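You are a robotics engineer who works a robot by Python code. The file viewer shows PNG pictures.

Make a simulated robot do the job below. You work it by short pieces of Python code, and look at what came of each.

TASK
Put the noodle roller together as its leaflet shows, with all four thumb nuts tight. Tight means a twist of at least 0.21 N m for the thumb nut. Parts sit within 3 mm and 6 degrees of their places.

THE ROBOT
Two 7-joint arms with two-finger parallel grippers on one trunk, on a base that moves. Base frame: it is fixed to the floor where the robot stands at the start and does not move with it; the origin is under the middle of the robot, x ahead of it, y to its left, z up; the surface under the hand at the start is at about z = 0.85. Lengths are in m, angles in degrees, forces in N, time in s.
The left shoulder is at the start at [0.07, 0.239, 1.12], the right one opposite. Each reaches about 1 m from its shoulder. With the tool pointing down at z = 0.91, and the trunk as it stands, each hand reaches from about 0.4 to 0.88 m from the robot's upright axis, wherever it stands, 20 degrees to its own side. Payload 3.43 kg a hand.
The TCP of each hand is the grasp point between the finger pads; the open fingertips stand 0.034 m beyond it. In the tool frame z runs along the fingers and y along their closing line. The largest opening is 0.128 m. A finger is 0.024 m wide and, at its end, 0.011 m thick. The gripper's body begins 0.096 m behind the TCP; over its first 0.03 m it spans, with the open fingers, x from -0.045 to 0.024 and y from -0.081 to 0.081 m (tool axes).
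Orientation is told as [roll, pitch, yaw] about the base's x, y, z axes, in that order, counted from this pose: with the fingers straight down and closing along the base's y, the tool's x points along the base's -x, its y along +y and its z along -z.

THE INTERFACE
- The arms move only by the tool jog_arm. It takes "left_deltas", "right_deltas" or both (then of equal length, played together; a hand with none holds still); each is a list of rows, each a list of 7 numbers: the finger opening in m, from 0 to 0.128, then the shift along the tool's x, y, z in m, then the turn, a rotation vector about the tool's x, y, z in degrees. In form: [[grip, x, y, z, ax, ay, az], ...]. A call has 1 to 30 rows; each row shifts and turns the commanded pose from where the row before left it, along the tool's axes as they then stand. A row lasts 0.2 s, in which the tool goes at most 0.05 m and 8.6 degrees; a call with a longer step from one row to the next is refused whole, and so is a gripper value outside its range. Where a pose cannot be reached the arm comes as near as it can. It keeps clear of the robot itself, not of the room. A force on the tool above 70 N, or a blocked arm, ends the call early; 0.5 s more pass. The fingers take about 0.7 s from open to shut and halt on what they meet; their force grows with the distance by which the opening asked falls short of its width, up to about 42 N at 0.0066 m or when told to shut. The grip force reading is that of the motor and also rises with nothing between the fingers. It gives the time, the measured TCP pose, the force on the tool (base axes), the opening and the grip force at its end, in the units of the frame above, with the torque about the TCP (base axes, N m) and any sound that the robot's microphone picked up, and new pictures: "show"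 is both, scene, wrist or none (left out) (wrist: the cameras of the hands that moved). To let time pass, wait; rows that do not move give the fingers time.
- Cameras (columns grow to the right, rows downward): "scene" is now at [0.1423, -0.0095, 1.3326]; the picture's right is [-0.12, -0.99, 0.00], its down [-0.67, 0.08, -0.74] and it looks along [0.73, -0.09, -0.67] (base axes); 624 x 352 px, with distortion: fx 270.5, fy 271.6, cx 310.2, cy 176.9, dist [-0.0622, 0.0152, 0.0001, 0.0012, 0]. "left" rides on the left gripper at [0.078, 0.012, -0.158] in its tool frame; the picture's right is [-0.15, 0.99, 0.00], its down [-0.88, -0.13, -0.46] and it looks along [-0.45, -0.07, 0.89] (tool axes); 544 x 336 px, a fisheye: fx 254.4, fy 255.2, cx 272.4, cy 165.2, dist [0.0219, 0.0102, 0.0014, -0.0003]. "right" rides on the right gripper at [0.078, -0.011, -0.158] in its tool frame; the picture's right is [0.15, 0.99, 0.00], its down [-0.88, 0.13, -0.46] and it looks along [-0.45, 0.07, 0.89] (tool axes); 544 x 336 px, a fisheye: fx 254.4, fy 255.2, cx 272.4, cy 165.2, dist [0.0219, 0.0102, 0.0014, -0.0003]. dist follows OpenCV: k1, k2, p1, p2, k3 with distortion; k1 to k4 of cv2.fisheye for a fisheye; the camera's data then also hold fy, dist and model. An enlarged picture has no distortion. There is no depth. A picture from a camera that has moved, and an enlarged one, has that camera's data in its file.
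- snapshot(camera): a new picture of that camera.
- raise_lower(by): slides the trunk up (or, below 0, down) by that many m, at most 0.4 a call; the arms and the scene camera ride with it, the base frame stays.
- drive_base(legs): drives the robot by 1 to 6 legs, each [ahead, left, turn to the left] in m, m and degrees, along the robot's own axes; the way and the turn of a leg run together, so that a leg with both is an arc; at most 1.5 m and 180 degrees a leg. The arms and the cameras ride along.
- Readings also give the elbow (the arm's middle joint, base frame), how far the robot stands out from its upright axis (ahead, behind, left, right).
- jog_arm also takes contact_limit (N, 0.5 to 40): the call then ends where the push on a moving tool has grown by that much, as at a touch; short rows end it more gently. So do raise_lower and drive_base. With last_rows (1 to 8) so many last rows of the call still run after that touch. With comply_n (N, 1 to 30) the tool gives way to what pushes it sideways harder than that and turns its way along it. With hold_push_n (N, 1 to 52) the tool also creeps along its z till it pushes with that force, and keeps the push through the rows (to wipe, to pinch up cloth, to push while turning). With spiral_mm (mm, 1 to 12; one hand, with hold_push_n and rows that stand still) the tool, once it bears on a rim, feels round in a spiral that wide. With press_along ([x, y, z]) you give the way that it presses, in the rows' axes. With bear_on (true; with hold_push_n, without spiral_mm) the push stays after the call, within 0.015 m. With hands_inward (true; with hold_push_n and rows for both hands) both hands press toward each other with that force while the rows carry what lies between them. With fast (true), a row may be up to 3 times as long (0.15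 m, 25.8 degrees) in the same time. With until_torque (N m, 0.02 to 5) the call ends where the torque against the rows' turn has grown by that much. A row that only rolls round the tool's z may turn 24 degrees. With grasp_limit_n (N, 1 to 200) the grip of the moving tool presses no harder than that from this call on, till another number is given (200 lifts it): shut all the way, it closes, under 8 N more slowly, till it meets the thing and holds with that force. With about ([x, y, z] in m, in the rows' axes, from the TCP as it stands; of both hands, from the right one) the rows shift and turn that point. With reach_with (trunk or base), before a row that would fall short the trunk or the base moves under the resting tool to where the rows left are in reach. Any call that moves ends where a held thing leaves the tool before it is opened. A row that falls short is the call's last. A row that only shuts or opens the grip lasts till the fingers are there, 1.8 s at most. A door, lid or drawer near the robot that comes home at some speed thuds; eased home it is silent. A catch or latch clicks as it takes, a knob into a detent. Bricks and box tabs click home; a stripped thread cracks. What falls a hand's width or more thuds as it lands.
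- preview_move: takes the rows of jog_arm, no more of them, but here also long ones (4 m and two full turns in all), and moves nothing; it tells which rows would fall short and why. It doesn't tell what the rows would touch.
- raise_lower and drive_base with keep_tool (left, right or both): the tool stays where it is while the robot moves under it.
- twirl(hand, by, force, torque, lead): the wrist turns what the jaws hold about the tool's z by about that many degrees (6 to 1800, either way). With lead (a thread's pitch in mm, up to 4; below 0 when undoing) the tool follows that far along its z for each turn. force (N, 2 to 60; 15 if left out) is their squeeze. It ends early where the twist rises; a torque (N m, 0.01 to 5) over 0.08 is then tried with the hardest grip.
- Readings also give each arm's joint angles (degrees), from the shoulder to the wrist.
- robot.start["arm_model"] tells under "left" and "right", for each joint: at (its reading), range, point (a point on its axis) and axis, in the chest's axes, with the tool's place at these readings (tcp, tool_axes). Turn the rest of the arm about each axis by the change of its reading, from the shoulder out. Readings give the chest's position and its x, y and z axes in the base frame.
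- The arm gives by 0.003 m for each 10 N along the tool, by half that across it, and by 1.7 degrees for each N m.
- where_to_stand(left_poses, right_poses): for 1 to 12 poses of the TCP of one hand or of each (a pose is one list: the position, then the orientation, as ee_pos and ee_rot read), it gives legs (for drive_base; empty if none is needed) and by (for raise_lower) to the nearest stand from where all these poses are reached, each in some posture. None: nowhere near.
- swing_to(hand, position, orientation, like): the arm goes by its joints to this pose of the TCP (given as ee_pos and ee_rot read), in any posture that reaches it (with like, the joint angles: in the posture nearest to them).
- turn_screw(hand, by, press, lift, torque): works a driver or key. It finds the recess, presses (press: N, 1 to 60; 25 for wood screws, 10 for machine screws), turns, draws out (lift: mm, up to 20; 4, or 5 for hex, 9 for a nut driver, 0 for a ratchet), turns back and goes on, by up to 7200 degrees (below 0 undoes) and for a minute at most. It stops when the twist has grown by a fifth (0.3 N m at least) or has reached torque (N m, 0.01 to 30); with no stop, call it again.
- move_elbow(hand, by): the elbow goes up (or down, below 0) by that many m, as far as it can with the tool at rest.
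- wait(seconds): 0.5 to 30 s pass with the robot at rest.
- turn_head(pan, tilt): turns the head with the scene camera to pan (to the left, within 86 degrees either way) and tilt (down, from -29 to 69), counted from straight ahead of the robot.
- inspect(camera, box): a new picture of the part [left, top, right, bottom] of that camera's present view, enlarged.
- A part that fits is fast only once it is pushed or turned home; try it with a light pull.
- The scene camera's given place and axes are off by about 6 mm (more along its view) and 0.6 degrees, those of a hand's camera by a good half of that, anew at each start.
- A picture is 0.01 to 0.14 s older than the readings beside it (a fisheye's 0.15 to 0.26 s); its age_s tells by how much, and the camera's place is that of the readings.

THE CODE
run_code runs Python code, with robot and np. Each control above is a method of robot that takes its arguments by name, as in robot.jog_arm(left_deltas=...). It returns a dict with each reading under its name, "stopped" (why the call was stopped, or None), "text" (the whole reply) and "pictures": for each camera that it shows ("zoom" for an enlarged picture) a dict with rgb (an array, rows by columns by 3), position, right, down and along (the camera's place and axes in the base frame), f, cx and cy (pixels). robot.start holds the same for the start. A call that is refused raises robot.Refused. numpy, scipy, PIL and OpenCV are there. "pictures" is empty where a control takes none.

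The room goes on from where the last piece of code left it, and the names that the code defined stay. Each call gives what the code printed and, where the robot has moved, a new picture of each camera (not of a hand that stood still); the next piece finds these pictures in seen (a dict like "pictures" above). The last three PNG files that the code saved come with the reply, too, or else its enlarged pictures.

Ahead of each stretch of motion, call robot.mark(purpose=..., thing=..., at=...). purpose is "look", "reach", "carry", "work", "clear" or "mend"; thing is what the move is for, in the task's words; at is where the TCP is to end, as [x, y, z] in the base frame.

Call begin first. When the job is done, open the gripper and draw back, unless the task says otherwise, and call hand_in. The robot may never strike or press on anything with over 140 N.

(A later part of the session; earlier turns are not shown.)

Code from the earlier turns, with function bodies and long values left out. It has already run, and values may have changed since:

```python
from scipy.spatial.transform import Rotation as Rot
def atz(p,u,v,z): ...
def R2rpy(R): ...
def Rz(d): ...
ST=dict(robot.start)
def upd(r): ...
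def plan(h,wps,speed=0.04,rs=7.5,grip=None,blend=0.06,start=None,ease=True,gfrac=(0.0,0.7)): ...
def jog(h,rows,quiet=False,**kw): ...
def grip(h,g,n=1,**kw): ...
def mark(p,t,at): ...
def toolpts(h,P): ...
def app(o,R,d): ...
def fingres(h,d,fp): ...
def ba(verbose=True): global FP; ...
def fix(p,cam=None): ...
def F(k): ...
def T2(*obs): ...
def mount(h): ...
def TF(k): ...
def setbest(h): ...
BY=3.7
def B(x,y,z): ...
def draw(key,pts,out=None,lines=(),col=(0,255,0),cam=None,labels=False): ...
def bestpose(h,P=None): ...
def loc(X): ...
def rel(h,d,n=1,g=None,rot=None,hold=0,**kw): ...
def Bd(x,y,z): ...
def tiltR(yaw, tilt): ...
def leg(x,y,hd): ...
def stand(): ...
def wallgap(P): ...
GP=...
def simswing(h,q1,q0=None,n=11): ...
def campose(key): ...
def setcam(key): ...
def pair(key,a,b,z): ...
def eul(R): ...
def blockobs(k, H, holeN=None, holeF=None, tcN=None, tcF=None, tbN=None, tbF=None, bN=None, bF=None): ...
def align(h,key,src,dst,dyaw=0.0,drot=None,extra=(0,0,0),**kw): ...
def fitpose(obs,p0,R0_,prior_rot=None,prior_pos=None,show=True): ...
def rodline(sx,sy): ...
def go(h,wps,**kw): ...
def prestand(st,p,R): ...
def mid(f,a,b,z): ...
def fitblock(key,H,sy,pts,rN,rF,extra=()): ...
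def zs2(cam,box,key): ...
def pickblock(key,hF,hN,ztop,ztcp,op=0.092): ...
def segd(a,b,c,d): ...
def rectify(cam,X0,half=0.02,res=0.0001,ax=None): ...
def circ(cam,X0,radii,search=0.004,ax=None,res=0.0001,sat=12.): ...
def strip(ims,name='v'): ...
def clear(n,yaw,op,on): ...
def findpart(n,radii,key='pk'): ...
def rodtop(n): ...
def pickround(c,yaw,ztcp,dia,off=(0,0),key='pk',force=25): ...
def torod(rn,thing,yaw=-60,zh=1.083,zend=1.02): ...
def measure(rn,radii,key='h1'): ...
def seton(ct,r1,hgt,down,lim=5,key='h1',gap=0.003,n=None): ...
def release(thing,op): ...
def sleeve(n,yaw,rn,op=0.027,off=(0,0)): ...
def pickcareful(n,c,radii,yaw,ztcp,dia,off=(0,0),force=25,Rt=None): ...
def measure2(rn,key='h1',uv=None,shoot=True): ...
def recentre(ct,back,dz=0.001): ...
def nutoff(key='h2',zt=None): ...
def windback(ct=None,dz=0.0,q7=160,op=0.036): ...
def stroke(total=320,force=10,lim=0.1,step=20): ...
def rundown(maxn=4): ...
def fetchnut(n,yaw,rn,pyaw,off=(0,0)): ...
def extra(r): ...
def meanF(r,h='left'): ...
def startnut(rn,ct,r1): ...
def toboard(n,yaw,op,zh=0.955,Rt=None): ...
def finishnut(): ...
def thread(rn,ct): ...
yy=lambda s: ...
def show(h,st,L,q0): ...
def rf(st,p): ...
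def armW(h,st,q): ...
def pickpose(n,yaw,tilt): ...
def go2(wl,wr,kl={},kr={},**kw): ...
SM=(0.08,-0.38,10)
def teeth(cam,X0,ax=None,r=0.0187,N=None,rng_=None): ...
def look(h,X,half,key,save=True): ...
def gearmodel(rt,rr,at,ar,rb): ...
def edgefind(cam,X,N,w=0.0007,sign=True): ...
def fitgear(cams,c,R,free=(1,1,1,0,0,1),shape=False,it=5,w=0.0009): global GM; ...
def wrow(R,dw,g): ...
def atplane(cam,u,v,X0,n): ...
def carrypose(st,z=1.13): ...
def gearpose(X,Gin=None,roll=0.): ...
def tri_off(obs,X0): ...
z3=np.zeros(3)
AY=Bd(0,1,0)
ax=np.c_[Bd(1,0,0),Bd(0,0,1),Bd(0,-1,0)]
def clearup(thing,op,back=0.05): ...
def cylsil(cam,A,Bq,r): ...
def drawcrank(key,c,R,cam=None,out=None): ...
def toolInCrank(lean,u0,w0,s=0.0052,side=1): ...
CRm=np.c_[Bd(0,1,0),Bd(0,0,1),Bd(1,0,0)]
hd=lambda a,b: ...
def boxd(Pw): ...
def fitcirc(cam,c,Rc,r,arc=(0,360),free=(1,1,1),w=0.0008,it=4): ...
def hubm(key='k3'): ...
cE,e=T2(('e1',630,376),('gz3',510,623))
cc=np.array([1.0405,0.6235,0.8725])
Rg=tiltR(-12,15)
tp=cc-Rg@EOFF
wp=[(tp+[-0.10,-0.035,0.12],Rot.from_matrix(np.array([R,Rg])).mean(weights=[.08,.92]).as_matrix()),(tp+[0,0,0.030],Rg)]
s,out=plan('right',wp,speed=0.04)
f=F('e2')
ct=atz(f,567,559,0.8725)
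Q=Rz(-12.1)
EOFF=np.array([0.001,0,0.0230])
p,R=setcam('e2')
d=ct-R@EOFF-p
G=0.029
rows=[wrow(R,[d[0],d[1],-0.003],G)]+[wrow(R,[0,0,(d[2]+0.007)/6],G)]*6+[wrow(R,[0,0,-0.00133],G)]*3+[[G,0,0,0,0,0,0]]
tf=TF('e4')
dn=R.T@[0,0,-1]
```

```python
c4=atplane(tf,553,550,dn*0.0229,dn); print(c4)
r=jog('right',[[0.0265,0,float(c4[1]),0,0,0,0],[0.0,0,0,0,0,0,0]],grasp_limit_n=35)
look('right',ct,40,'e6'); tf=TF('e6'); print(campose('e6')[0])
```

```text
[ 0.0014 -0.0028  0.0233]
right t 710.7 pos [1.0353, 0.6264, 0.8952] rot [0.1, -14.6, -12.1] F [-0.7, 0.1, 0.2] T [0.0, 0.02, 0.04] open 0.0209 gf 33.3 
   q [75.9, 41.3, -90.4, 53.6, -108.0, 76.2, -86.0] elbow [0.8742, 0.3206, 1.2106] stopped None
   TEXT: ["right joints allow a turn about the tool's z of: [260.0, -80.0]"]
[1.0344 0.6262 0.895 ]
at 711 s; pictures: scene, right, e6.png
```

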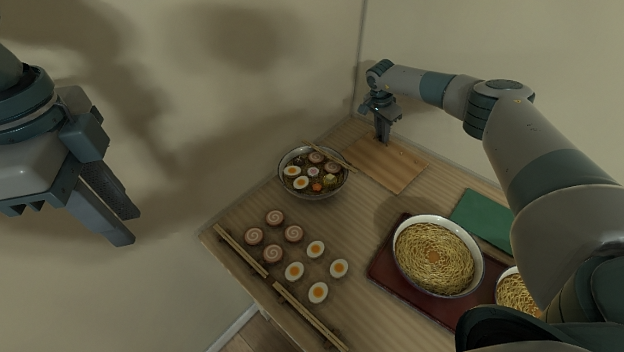

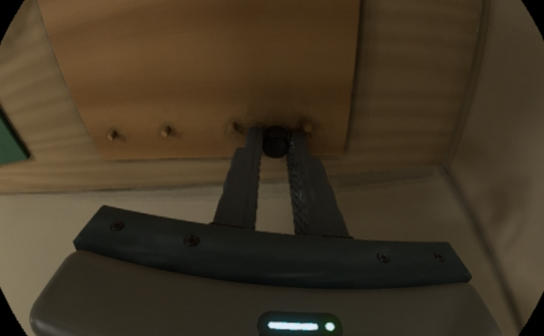

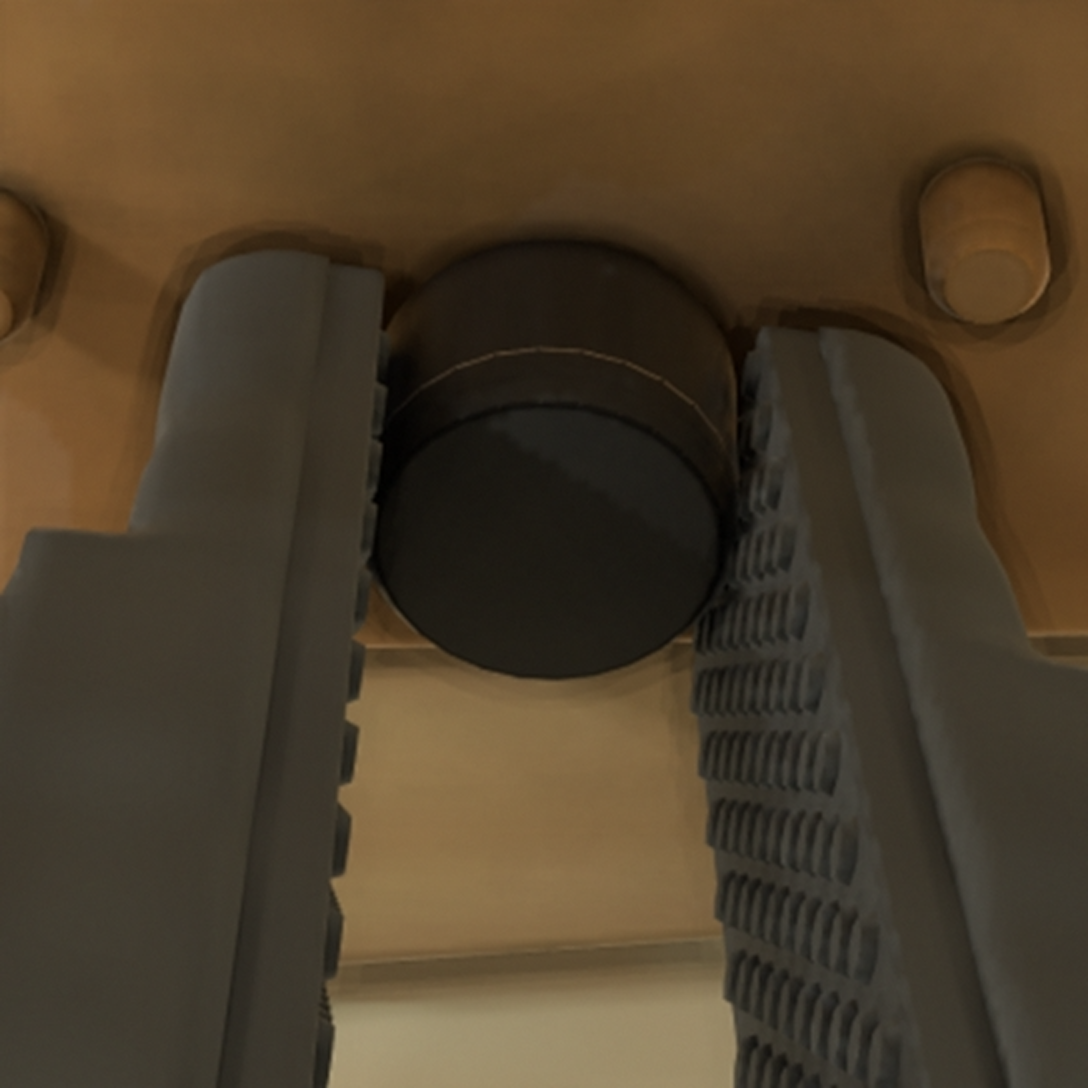

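```python
p,R=setbest('right'); dn=R.T@[0,0,-1]; EIN=atplane(tf,549,540,dn*(p[2]-0.8725),dn); print(EIN,dn)
RinE=np.c_[dn,np.cross([0,1,0],dn),[0,1,0]]; RinE[:,2]=np.cross(RinE[:,0],RinE[:,1]); RinE/=np.linalg.norm(RinE,axis=0)
st=stand(); cp_,cR=carrypose(st); UP=B(0.0006,-0.1221,0.9622); LE=0.0147
Rc=CRm@RinE.T; tp=UP+Bd(0,-0.030-LE,0)-Rc@EIN
mark('carry','end cap',tp+AY*0.0415)
go('right',[(p+[0,0,0.035],None),(p+[-0.10,-0.035,0.14],Rot.from_matrix(np.array([R,cR])).mean(weights=[.88,.12]).as_matrix()),(cp_,cR)],speed=0.035,blend=0.025)
assert ST['right_opening']>0.019
r=upd(robot.drive_base(legs=[leg(*SM)])); print(ST['robot x, y, heading'],ST['stopped'],extra(r))
look('right',toolpts('right',EIN)[0],40,'e7')
```

```text
[0.0009 0.0002 0.0231] [ 0.253  -0.0012  0.9675]
right t 714.6 pos [0.6222, 0.461, 1.127] rot [0.4, 39.5, -30.3] F [-0.1, 0.6, 0.1] T [-0.02, -0.04, -0.04] open 0.0209 gf 32.9 
   q [78.6, 73.3, -73.2, 136.6, -72.9, 59.6, -24.6] elbow [0.9301, 0.0977, 1.2709] stopped None
   TEXT: ["right joints allow a turn about the tool's z of: [200.0, -150.0]"]
[0.0899, -0.3785, 10.0] None ['cut short: leg 1']
at 718 s; pictures: scene, right, left, e7.png
```

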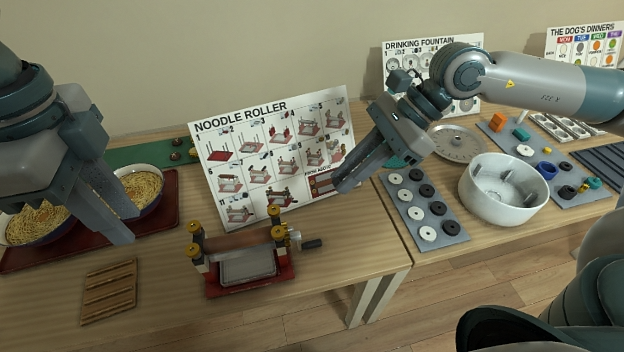

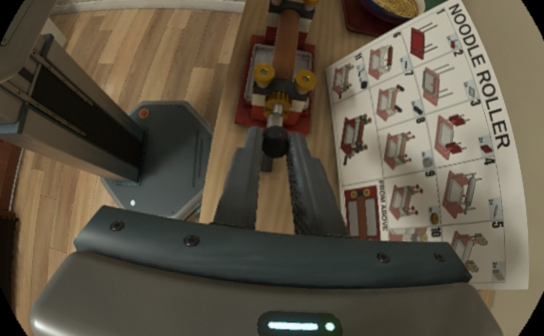

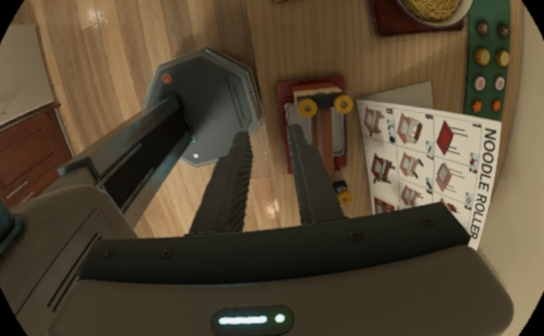

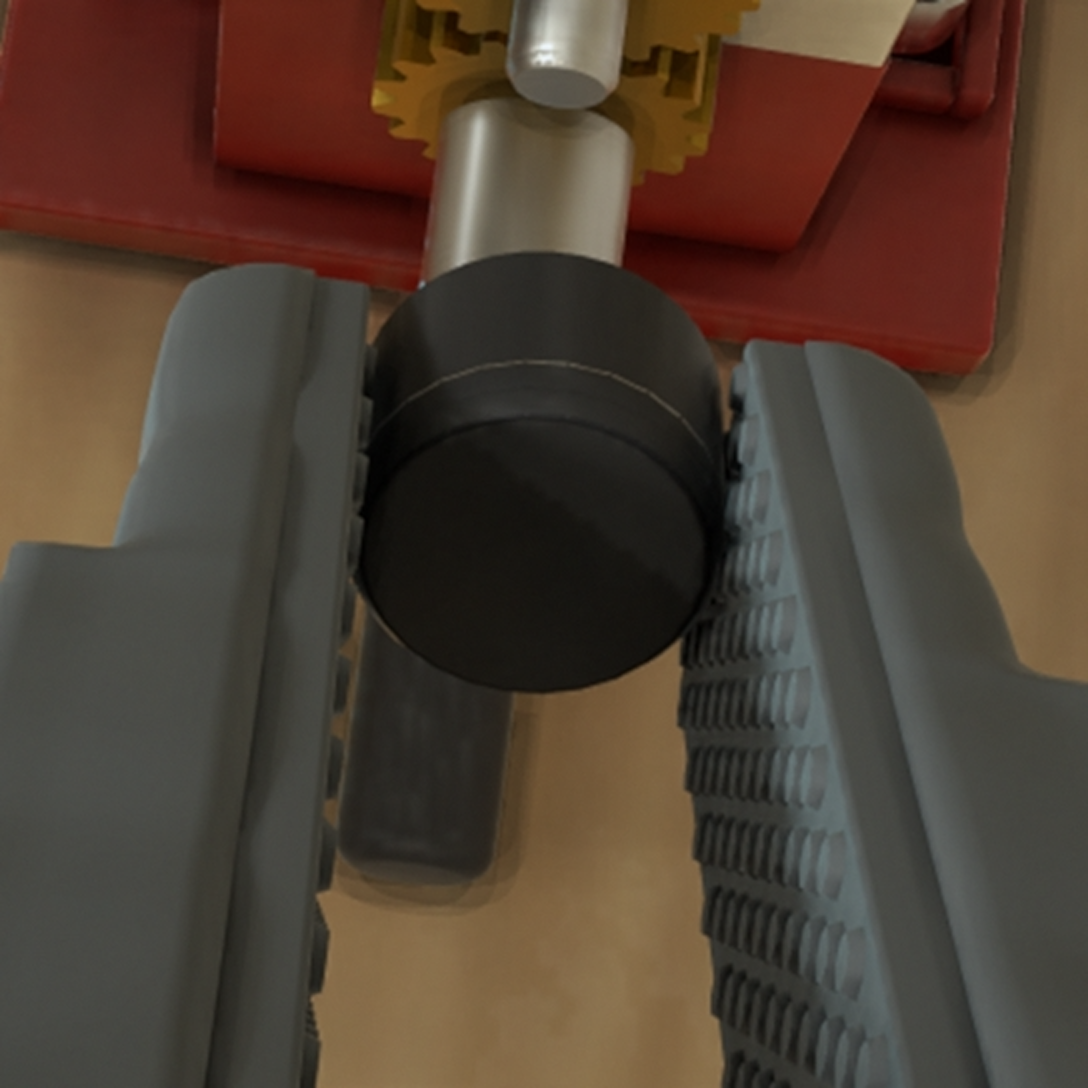

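```python
print(atplane(TF('e7'),534,553,EIN,dn))
setbest('right')
go('right',[(tp+Bd(0,-0.012,0.045),Rc),(tp,Rc)],speed=0.03,rs=6,hold=2)
look('right',B(0,-0.135,0.96),50,'k1'); look('scene',B(0,-0.14,0.955),20,'k2'); print(campose('k1')[0],R2rpy(campose('k1')[1]))
```

```text
[0.0009 0.0001 0.0231]
right t 721.2 pos [0.5491, -0.4682, 0.9675] rot [0.0, 75.1, -86.6] F [-0.1, 0.0, -0.6] T [0.03, -0.01, 0.01] open 0.0209 gf 33.0 
   q [35.8, 67.4, -69.3, 118.1, -32.9, 30.5, -98.1] elbow [0.3842, -0.9587, 1.1431] stopped None
   TEXT: ["right joints allow a turn about the tool's z of: [330.0, -100.0]"]
[ 0.5506 -0.4674  0.967 ] [  0.2598  75.113  -86.3113]
at 721 s; pictures: scene, right, k1.png, k2.png
```

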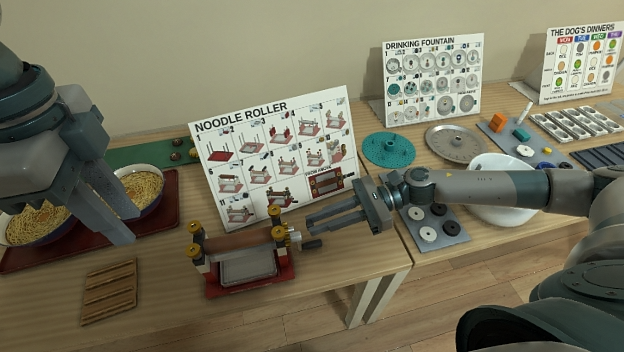

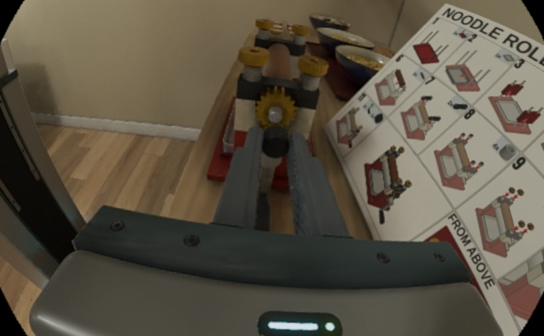

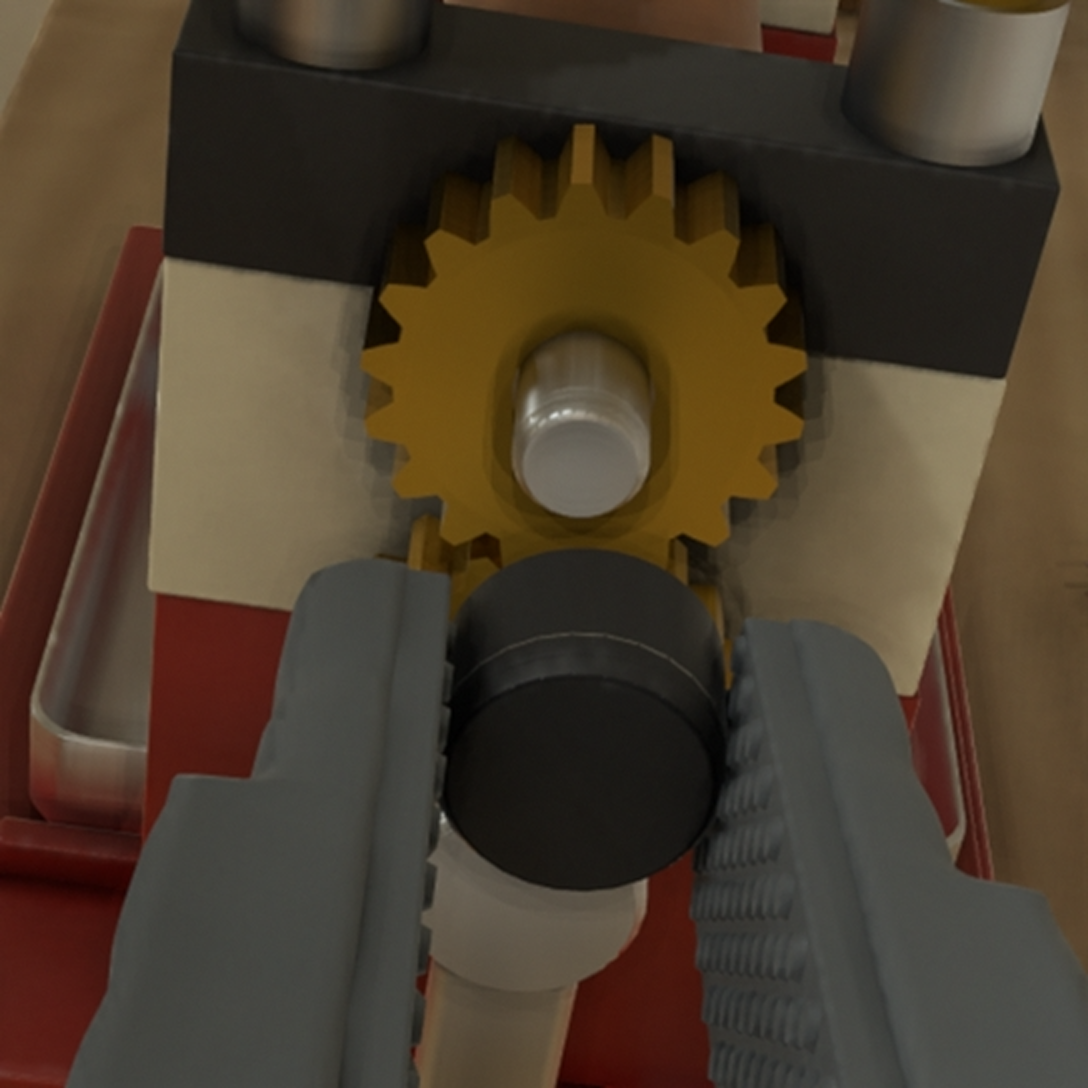

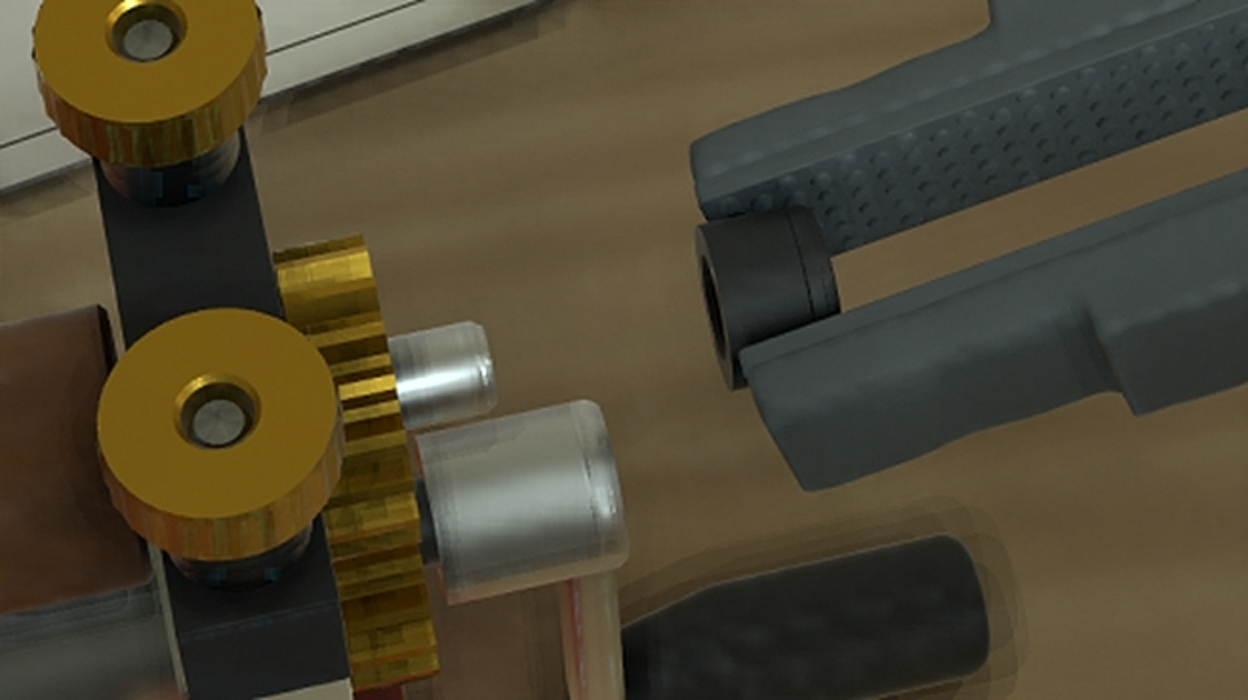

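```python
Up2,e=tri_off([('k1',z3,(580.5,470)),('k2',z3,(490.5,363.5))],UP); print('upper',loc(Up2),e)
Mo,e=tri_off([('k1',-AY*LE,(580,782)),('k2',z3,(714,308))],UP+Bd(0,-0.03,0)); print('mouth',loc(Mo),e)
p,R=campose('k1'); mi=loc(p+R@(EIN+dn*LE)); print('mouth by in-hand',mi,'axis',Rz(-BY)@R@dn)
c2,sc,im2=circ(F('k1'),Up2,[0.0049],search=0.0015,ax=ax); print(loc(c2),sc)
d1=loc(Up2)-loc(Mo); d3=loc(c2)-mi; print(d1,d3); d=(d1+d3)/2
assert abs(d[0])<0.005 and abs(d[2])<0.005
p,R=setcam('k1')
go('right',[(p+Bd(d[0],0.012,d[2]),R),(p+Bd(d[0],d1[1]-0.003,d[2]),R)],speed=0.012,hold=2)
look('right',B(0,-0.12,0.96),50,'k3'); look('scene',B(0,-0.125,0.96),14,'k4'); p,R=campose('k3'); print(loc(p+R@(EIN+dn*LE)),R2rpy(R))
```

```text
upper [ 0.0012 -0.1218  0.9609] [-0.74  0.33 -0.35 -0.72]
mouth [ 0.002  -0.1519  0.9616] [-0.8   0.38 -0.45 -0.8 ]
mouth by in-hand [ 0.0028 -0.1519  0.9619] axis [ 0.0034  1.     -0.0041]
[ 0.0017 -0.1218  0.9615] 2.7592151165008545
[-0.0008  0.03   -0.0006] [-0.001   0.0301 -0.0003]
right t 722.4 pos [0.5473, -0.4393, 0.9693] rot [0.0, 75.1, -86.6] F [-0.6, -0.4, -0.6] T [0.03, 0.01, 0.01] open 0.0209 gf 32.8 
   q [38.3, 64.8, -72.0, 119.6, -37.0, 26.7, -93.6] elbow [0.4006, -0.9482, 1.1357] stopped None
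   TEXT: ["right joints allow a turn about the tool's z of: [340.0, -100.0]"]
[-0.002  -0.1235  0.9643] [ -0.1133  75.1298 -86.6483]
at 722 s; pictures: scene, right, k3.png, k4.png
```

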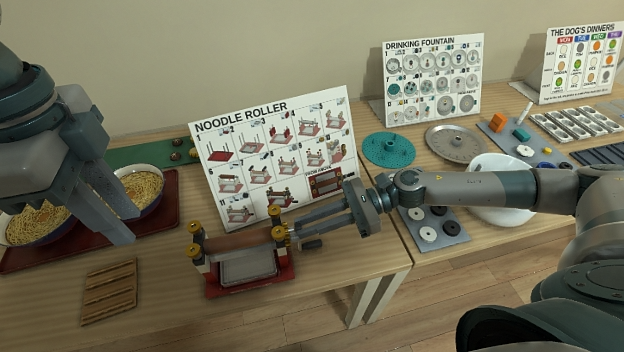

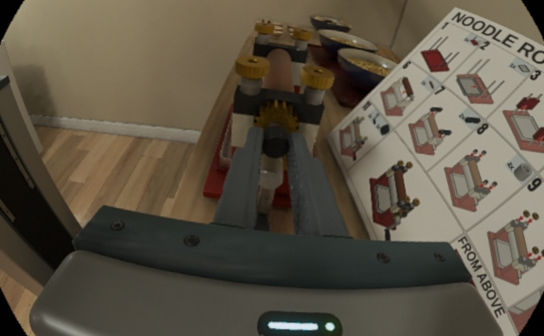

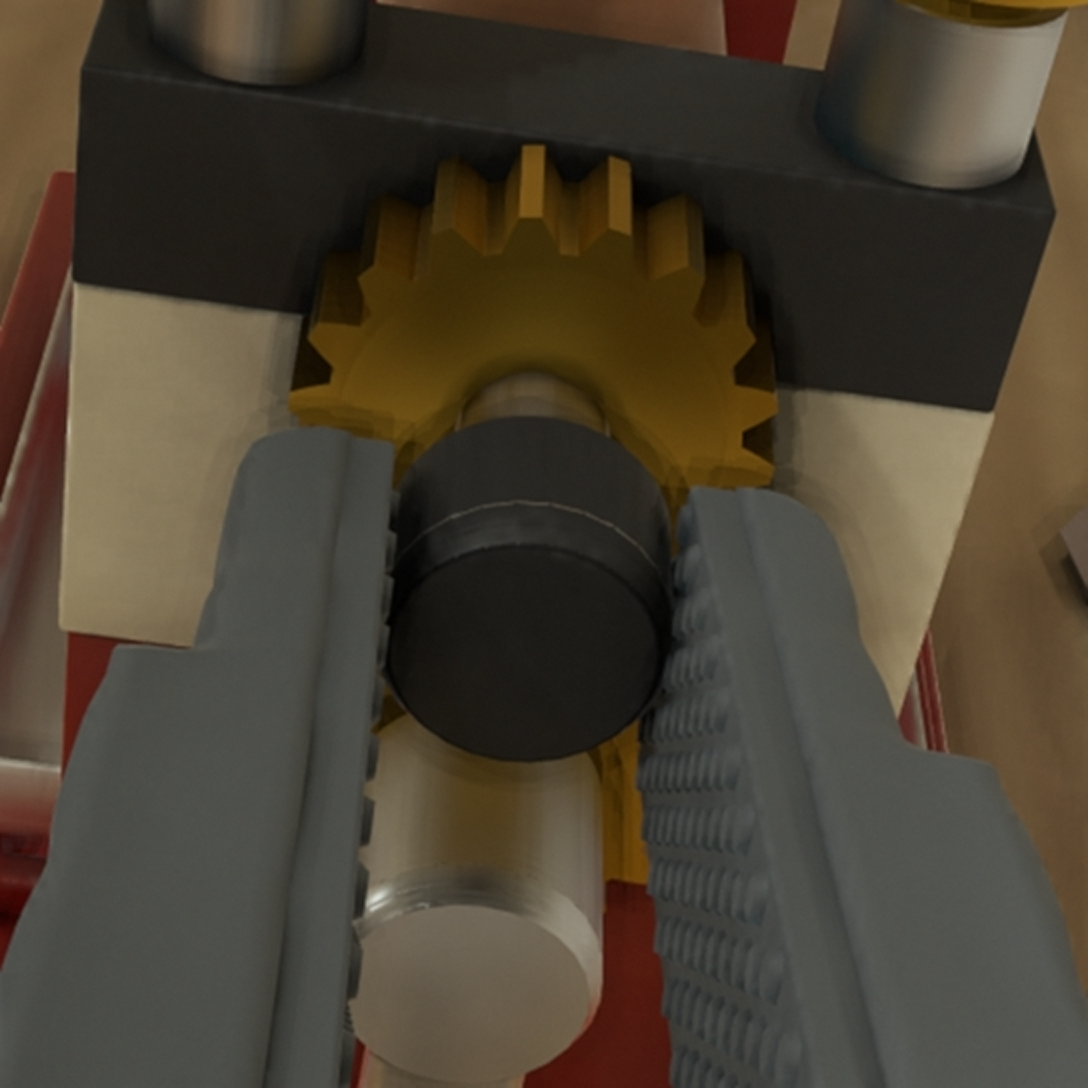

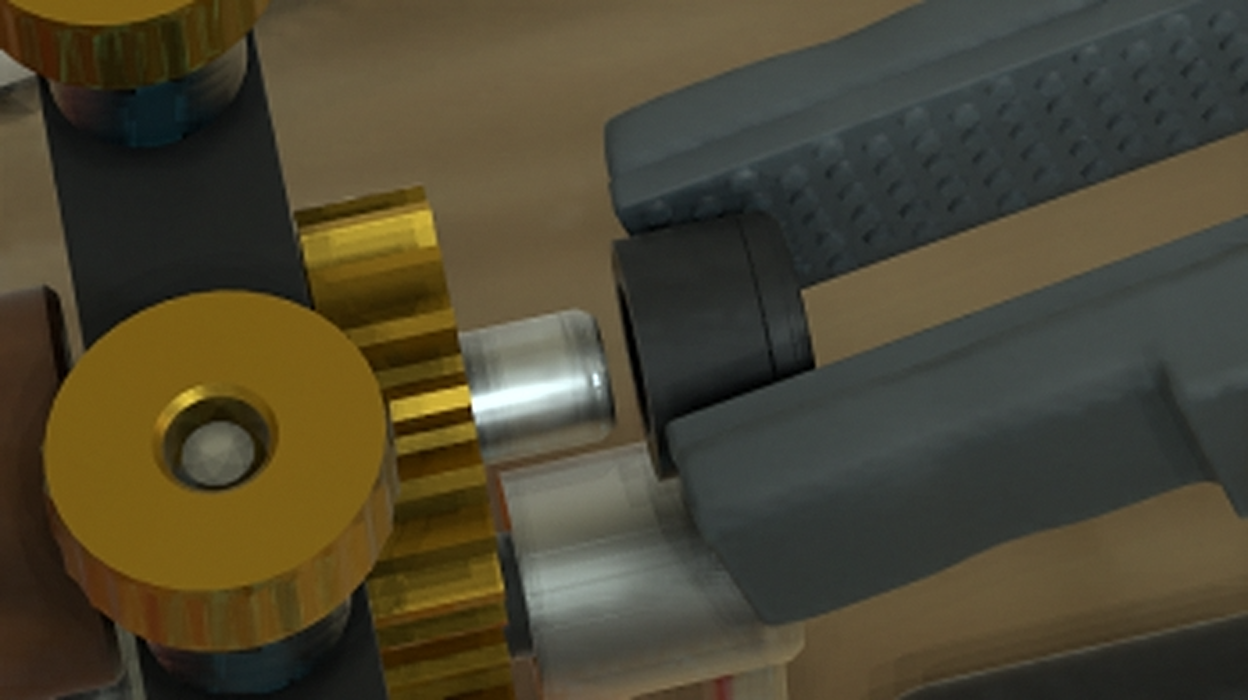

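```python
f3=F('k3'); p,R=setcam('k3'); mi=loc(p+R@(EIN+dn*LE)); yb=mi[1]+0.003+0.0267
a=loc(atplane(f3,74,282,B(0,yb,0),AY)); b=loc(atplane(f3,993,411,B(0,yb,0),AY)); print(a,b,(a+b)/2-mi)
a1=loc(atplane(F('k1'),164,256,B(0,-0.0951,0),AY)); b1=loc(atplane(F('k1'),1006,378,B(0,-0.0951,0),AY)); off=loc(c2)-(a1+b1)/2; print(off)
d=(a+b)/2+off-mi; print(d, 'scene perp',0.866*d[0]+0.5*d[2])
res=-0.00063-(0.866*d[0]+0.5*d[2]); dx=d[0]+0.3*res; dz=d[2]+0.8*res; print(dx,dz); assert abs(dx)<0.0015 and abs(dz)<0.002
rows=[wrow(R,Bd(dx,0.0012,dz),0.0)]+[wrow(R,Bd(0,0.0012,0),0.0)]*15
r=jog('right',rows,contact_limit=6)
look('right',B(0,-0.115,0.955),50,'k3'); look('scene',B(0,-0.115,0.95),16,'k4'); p,R=campose('k3'); print(loc(p+R@(EIN+dn*LE)))
```

```text
[-0.0415 -0.0938  0.9632] [ 0.0383 -0.0938  0.9634] [ 0.0004  0.0297 -0.001 ]
[-0.0004 -0.0267 -0.0003]
[-0.      0.003  -0.0013] scene perp -0.0006830588635833919
-2.3906249668359884e-05 -0.0012546956263565405
right t 725.7 pos [0.5458, -0.4264, 0.9661] rot [-0.2, 75.2, -86.8] F [0.1, -1.0, 0.4] T [0.02, 0.02, 0.04] open 0.0209 gf 33.1 
   q [39.4, 63.3, -73.3, 119.7, -38.8, 25.2, -91.7] elbow [0.409, -0.9402, 1.1294] stopped stopped in row 14 (right hand): the force on the tool changed by as much as was asked; the commanded pose now lies on the row's line, as far along as the tool got
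   TEXT: ["right joints allow a turn about the tool's z of: [340.0, -100.0]", "stopped in row 14 (right hand): the force on the tool changed by as much as was asked; the commanded pose now lies on the row's line, as far along as the tool got"]
[ 0.0004 -0.1108  0.9619]
at 726 s; pictures: scene, right, k3.png, k4.png
```

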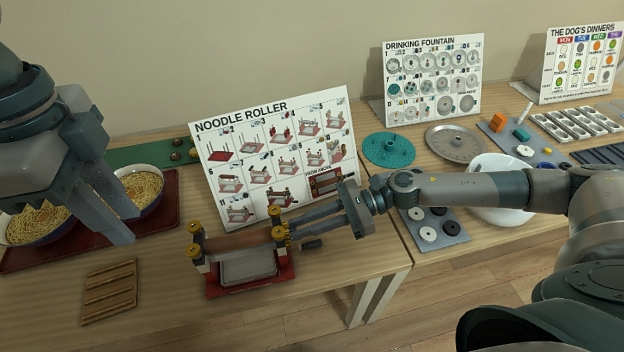

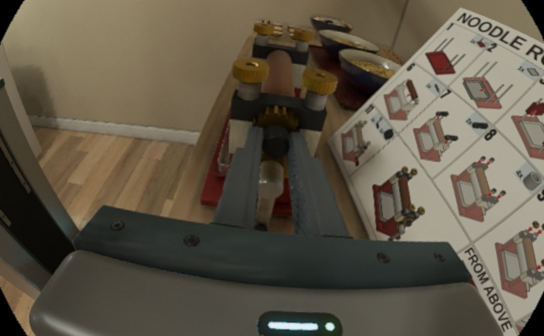

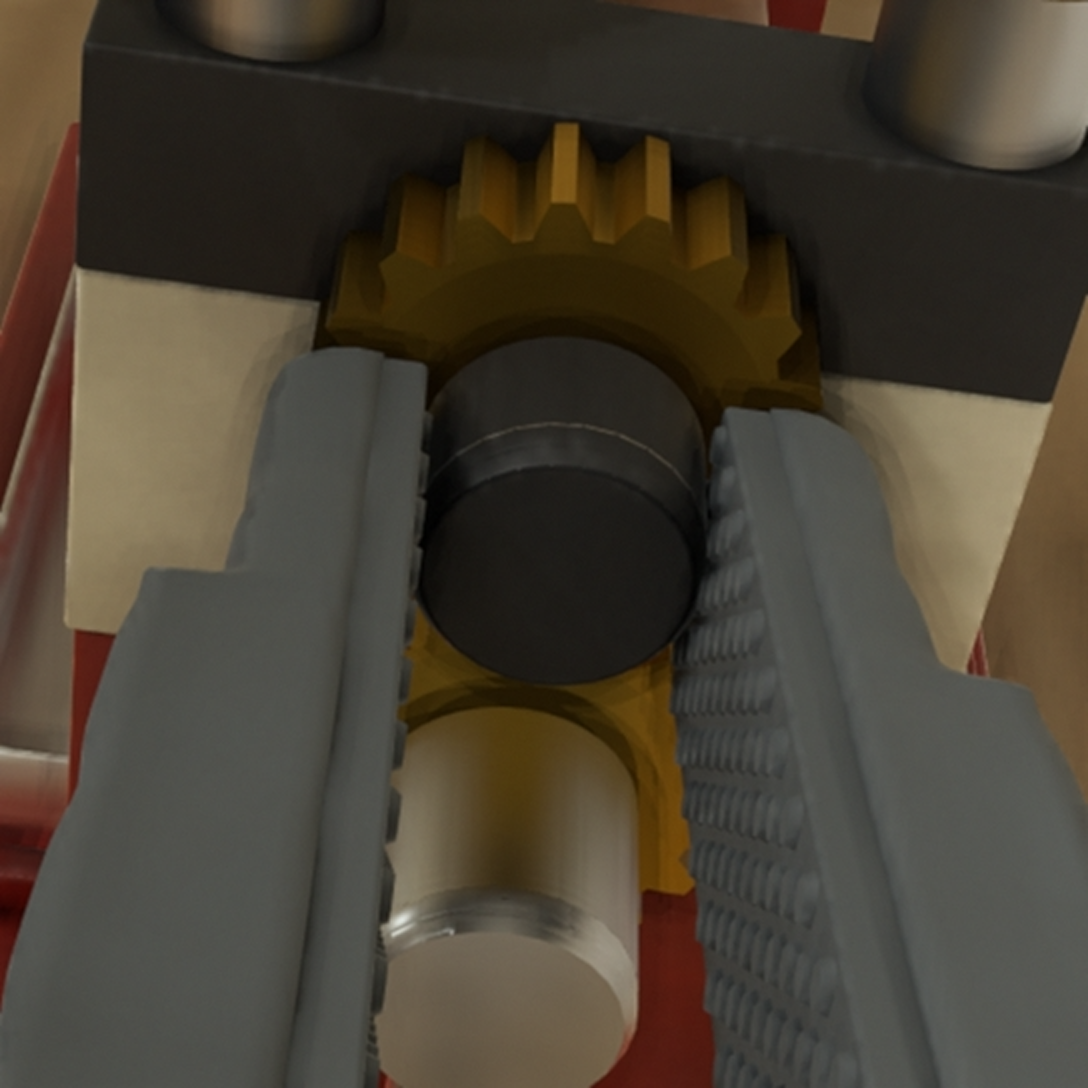

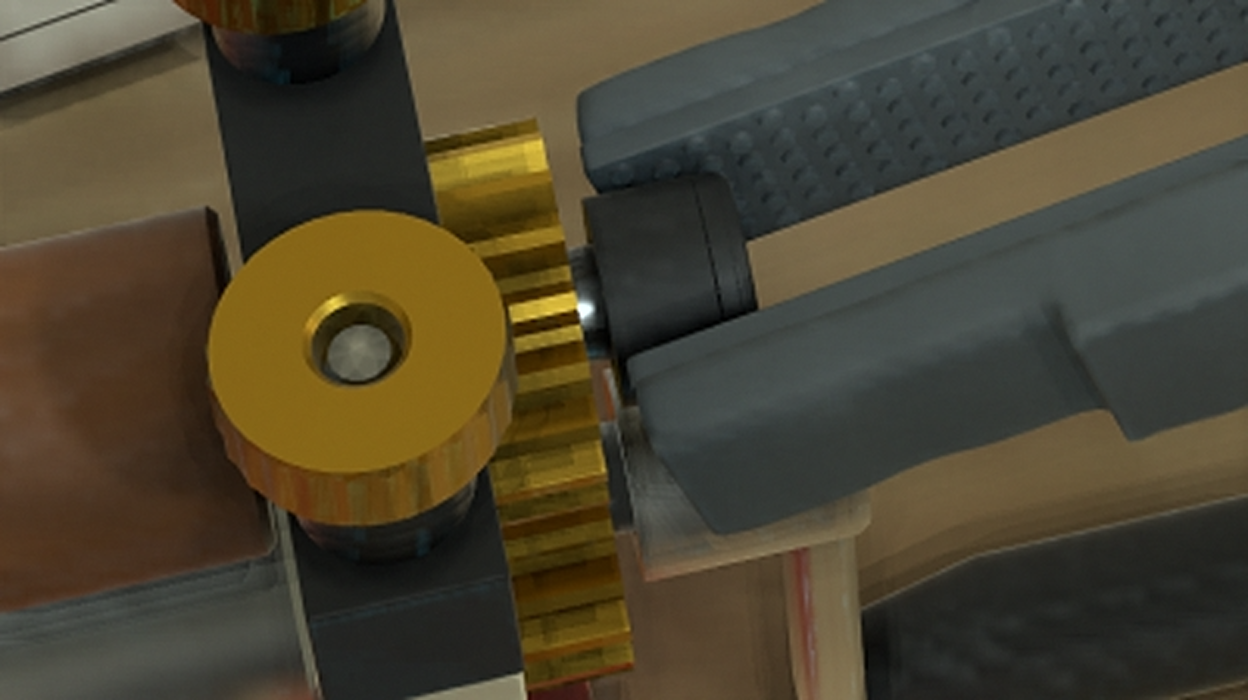

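```python
p,R=setcam('k3'); mark('work','end cap',p+AY*0.001)
r=jog('right',[wrow(R,Bd(0,0.0007,0),0.0)]*10,contact_limit=10)
look('right',B(0,-0.115,0.955),50,'k3',save=False); look('scene',B(0,-0.115,0.95),16,'k5'); p,R=campose('k3'); print(loc(p+R@(EIN+dn*LE)))
```

```text
right t 728.2 pos [0.5471, -0.4247, 0.968] rot [0.1, 75.4, -86.5] F [0.8, -1.2, 2.7] T [0.07, 0.01, 0.03] open 0.0209 gf 32.6 
   q [39.2, 63.1, -73.1, 119.7, -38.8, 25.3, -91.8] elbow [0.408, -0.9389, 1.1254] stopped stopped in row 10 (right hand): the force on the tool changed by as much as was asked; the commanded pose now lies on the row's line, as far along as the tool got
   TEXT: ["right joints allow a turn about the tool's z of: [350.0, -100.0]", 'heard: snap', "stopped in row 10 (right hand): the force on the tool changed by as much as was asked; the commanded pose now lies on the row's line, as far along as the tool got"]
[ 0.0008 -0.1099  0.963 ]
at 728 s; pictures: scene, k5.png
```

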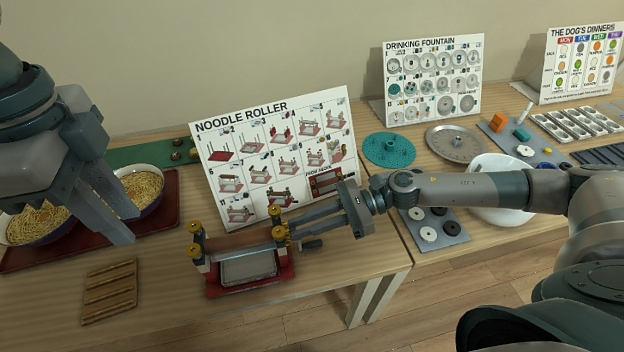

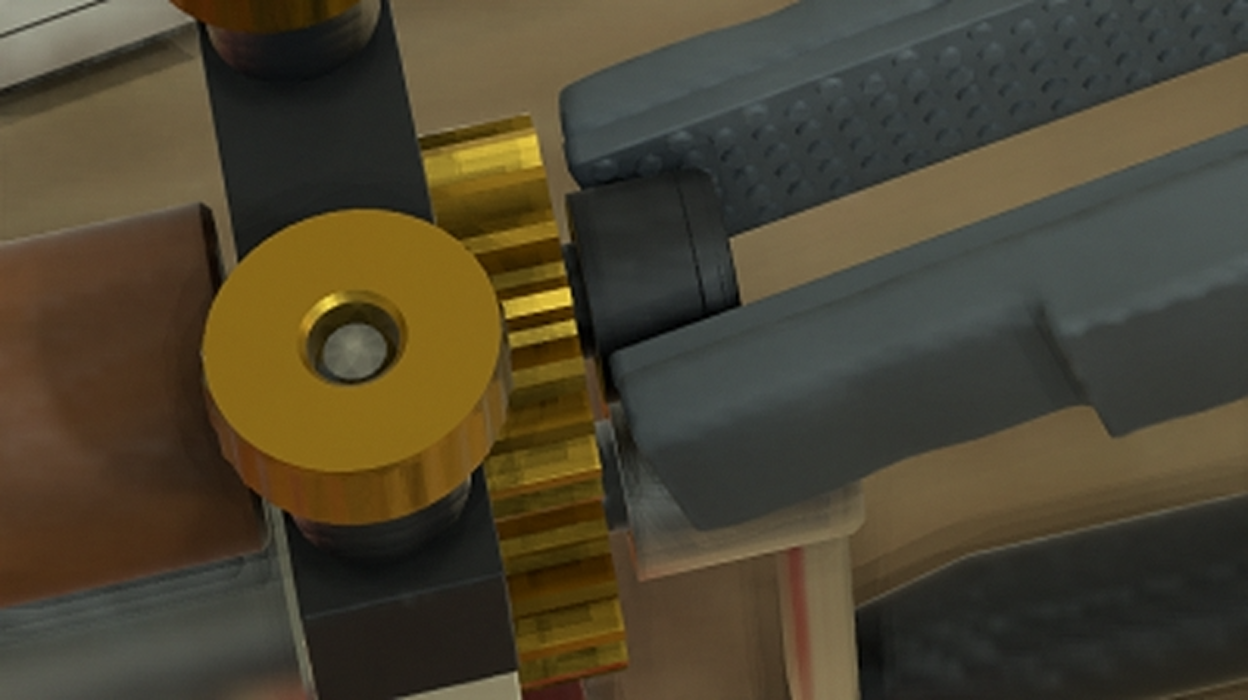

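```python
p,R=setcam('k3')
r=jog('right',[wrow(R,Bd(0,-0.0008,0),0.0)]*7,contact_limit=4)
look('right',B(0,-0.115,0.955),50,'k3',save=False); look('scene',B(0,-0.115,0.95),16,'k6'); p,R=campose('k3'); print(loc(p+R@(EIN+dn*LE)))
```

```text
right t 730.0 pos [0.5461, -0.4269, 0.968] rot [-0.1, 75.3, -86.8] F [0.3, 1.3, -0.1] T [0.01, 0.0, -0.02] open 0.0209 gf 32.9 
   q [39.2, 63.3, -73.0, 119.8, -38.9, 25.3, -91.6] elbow [0.4071, -0.9396, 1.1282] stopped stopped in row 7 (right hand): the force on the tool changed by as much as was asked; the commanded pose now lies on the row's line, as far along as the tool got
   TEXT: ["right joints allow a turn about the tool's z of: [340.0, -100.0]", "stopped in row 7 (right hand): the force on the tool changed by as much as was asked; the commanded pose now lies on the row's line, as far along as the tool got"]
[ 0.0007 -0.1117  0.961 ]
at 730 s; pictures: scene, k6.png
```

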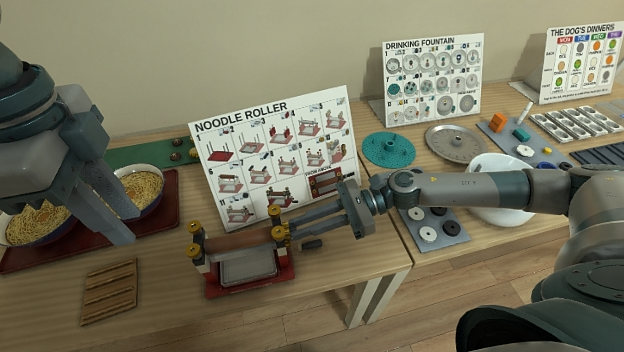

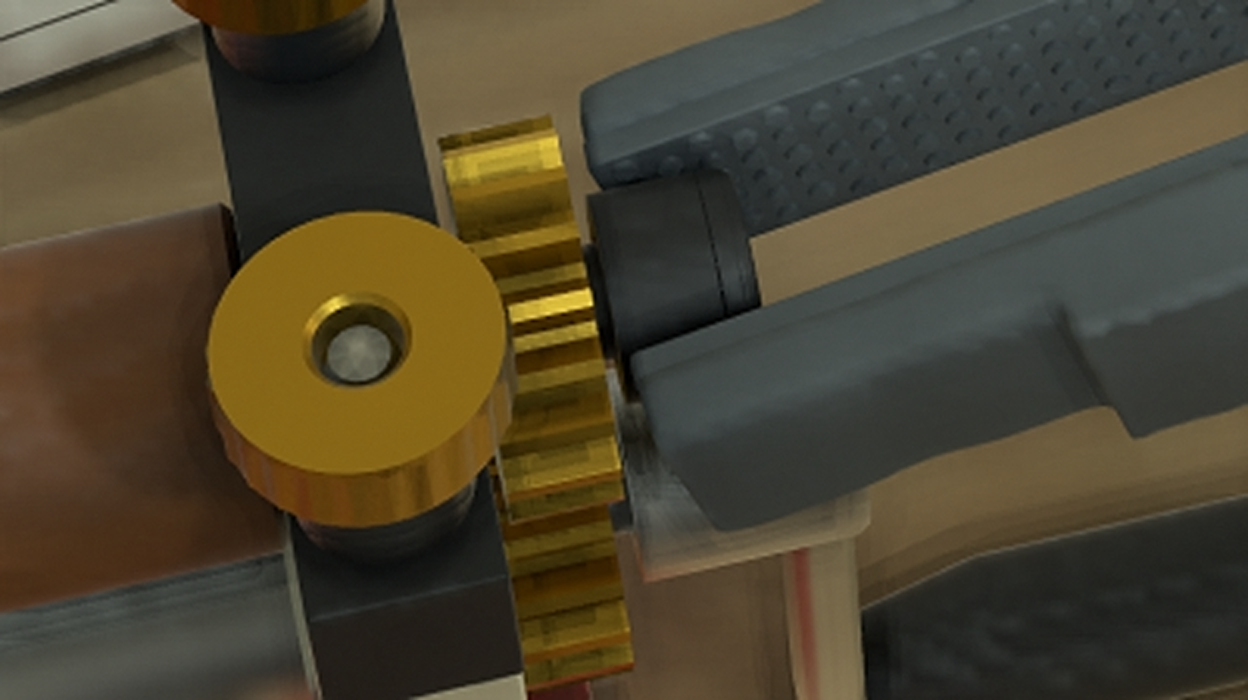

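```python
p,R=setbest('right'); st=stand(); cp_,cR=carrypose(st,1.14); mark('clear','end cap',cp_)
grip('right',0.034,quiet=True)
go('right',[(p+Bd(0,-0.04,0.004),None),(cp_,cR)],speed=0.036,blend=0.02,grip=0.08,gfrac=(0.3,0.9),hold=2)
look('right',B(0,-0.09,0.93),62,'z1'); look('scene',B(0,-0.03,0.93),52,'z2'); look('left',B(0,0.05,0.93),65,'z3')
```

```text
right t 732.9 pos [0.5527, -0.5078, 1.1422] rot [0.1, 40.3, -85.9] F [0.4, -0.4, 0.0] T [0.02, 0.0, 0.0] open 0.08 gf 0.1 
   q [85.1, 72.4, -78.0, 134.5, -69.9, 59.1, -25.6] elbow [0.4259, -0.9679, 1.2832] stopped None
   TEXT: ["right joints allow a turn about the tool's z of: [200.0, -150.0]"]
at 733 s; pictures: scene, right, z1.png, z2.png, z3.png
```

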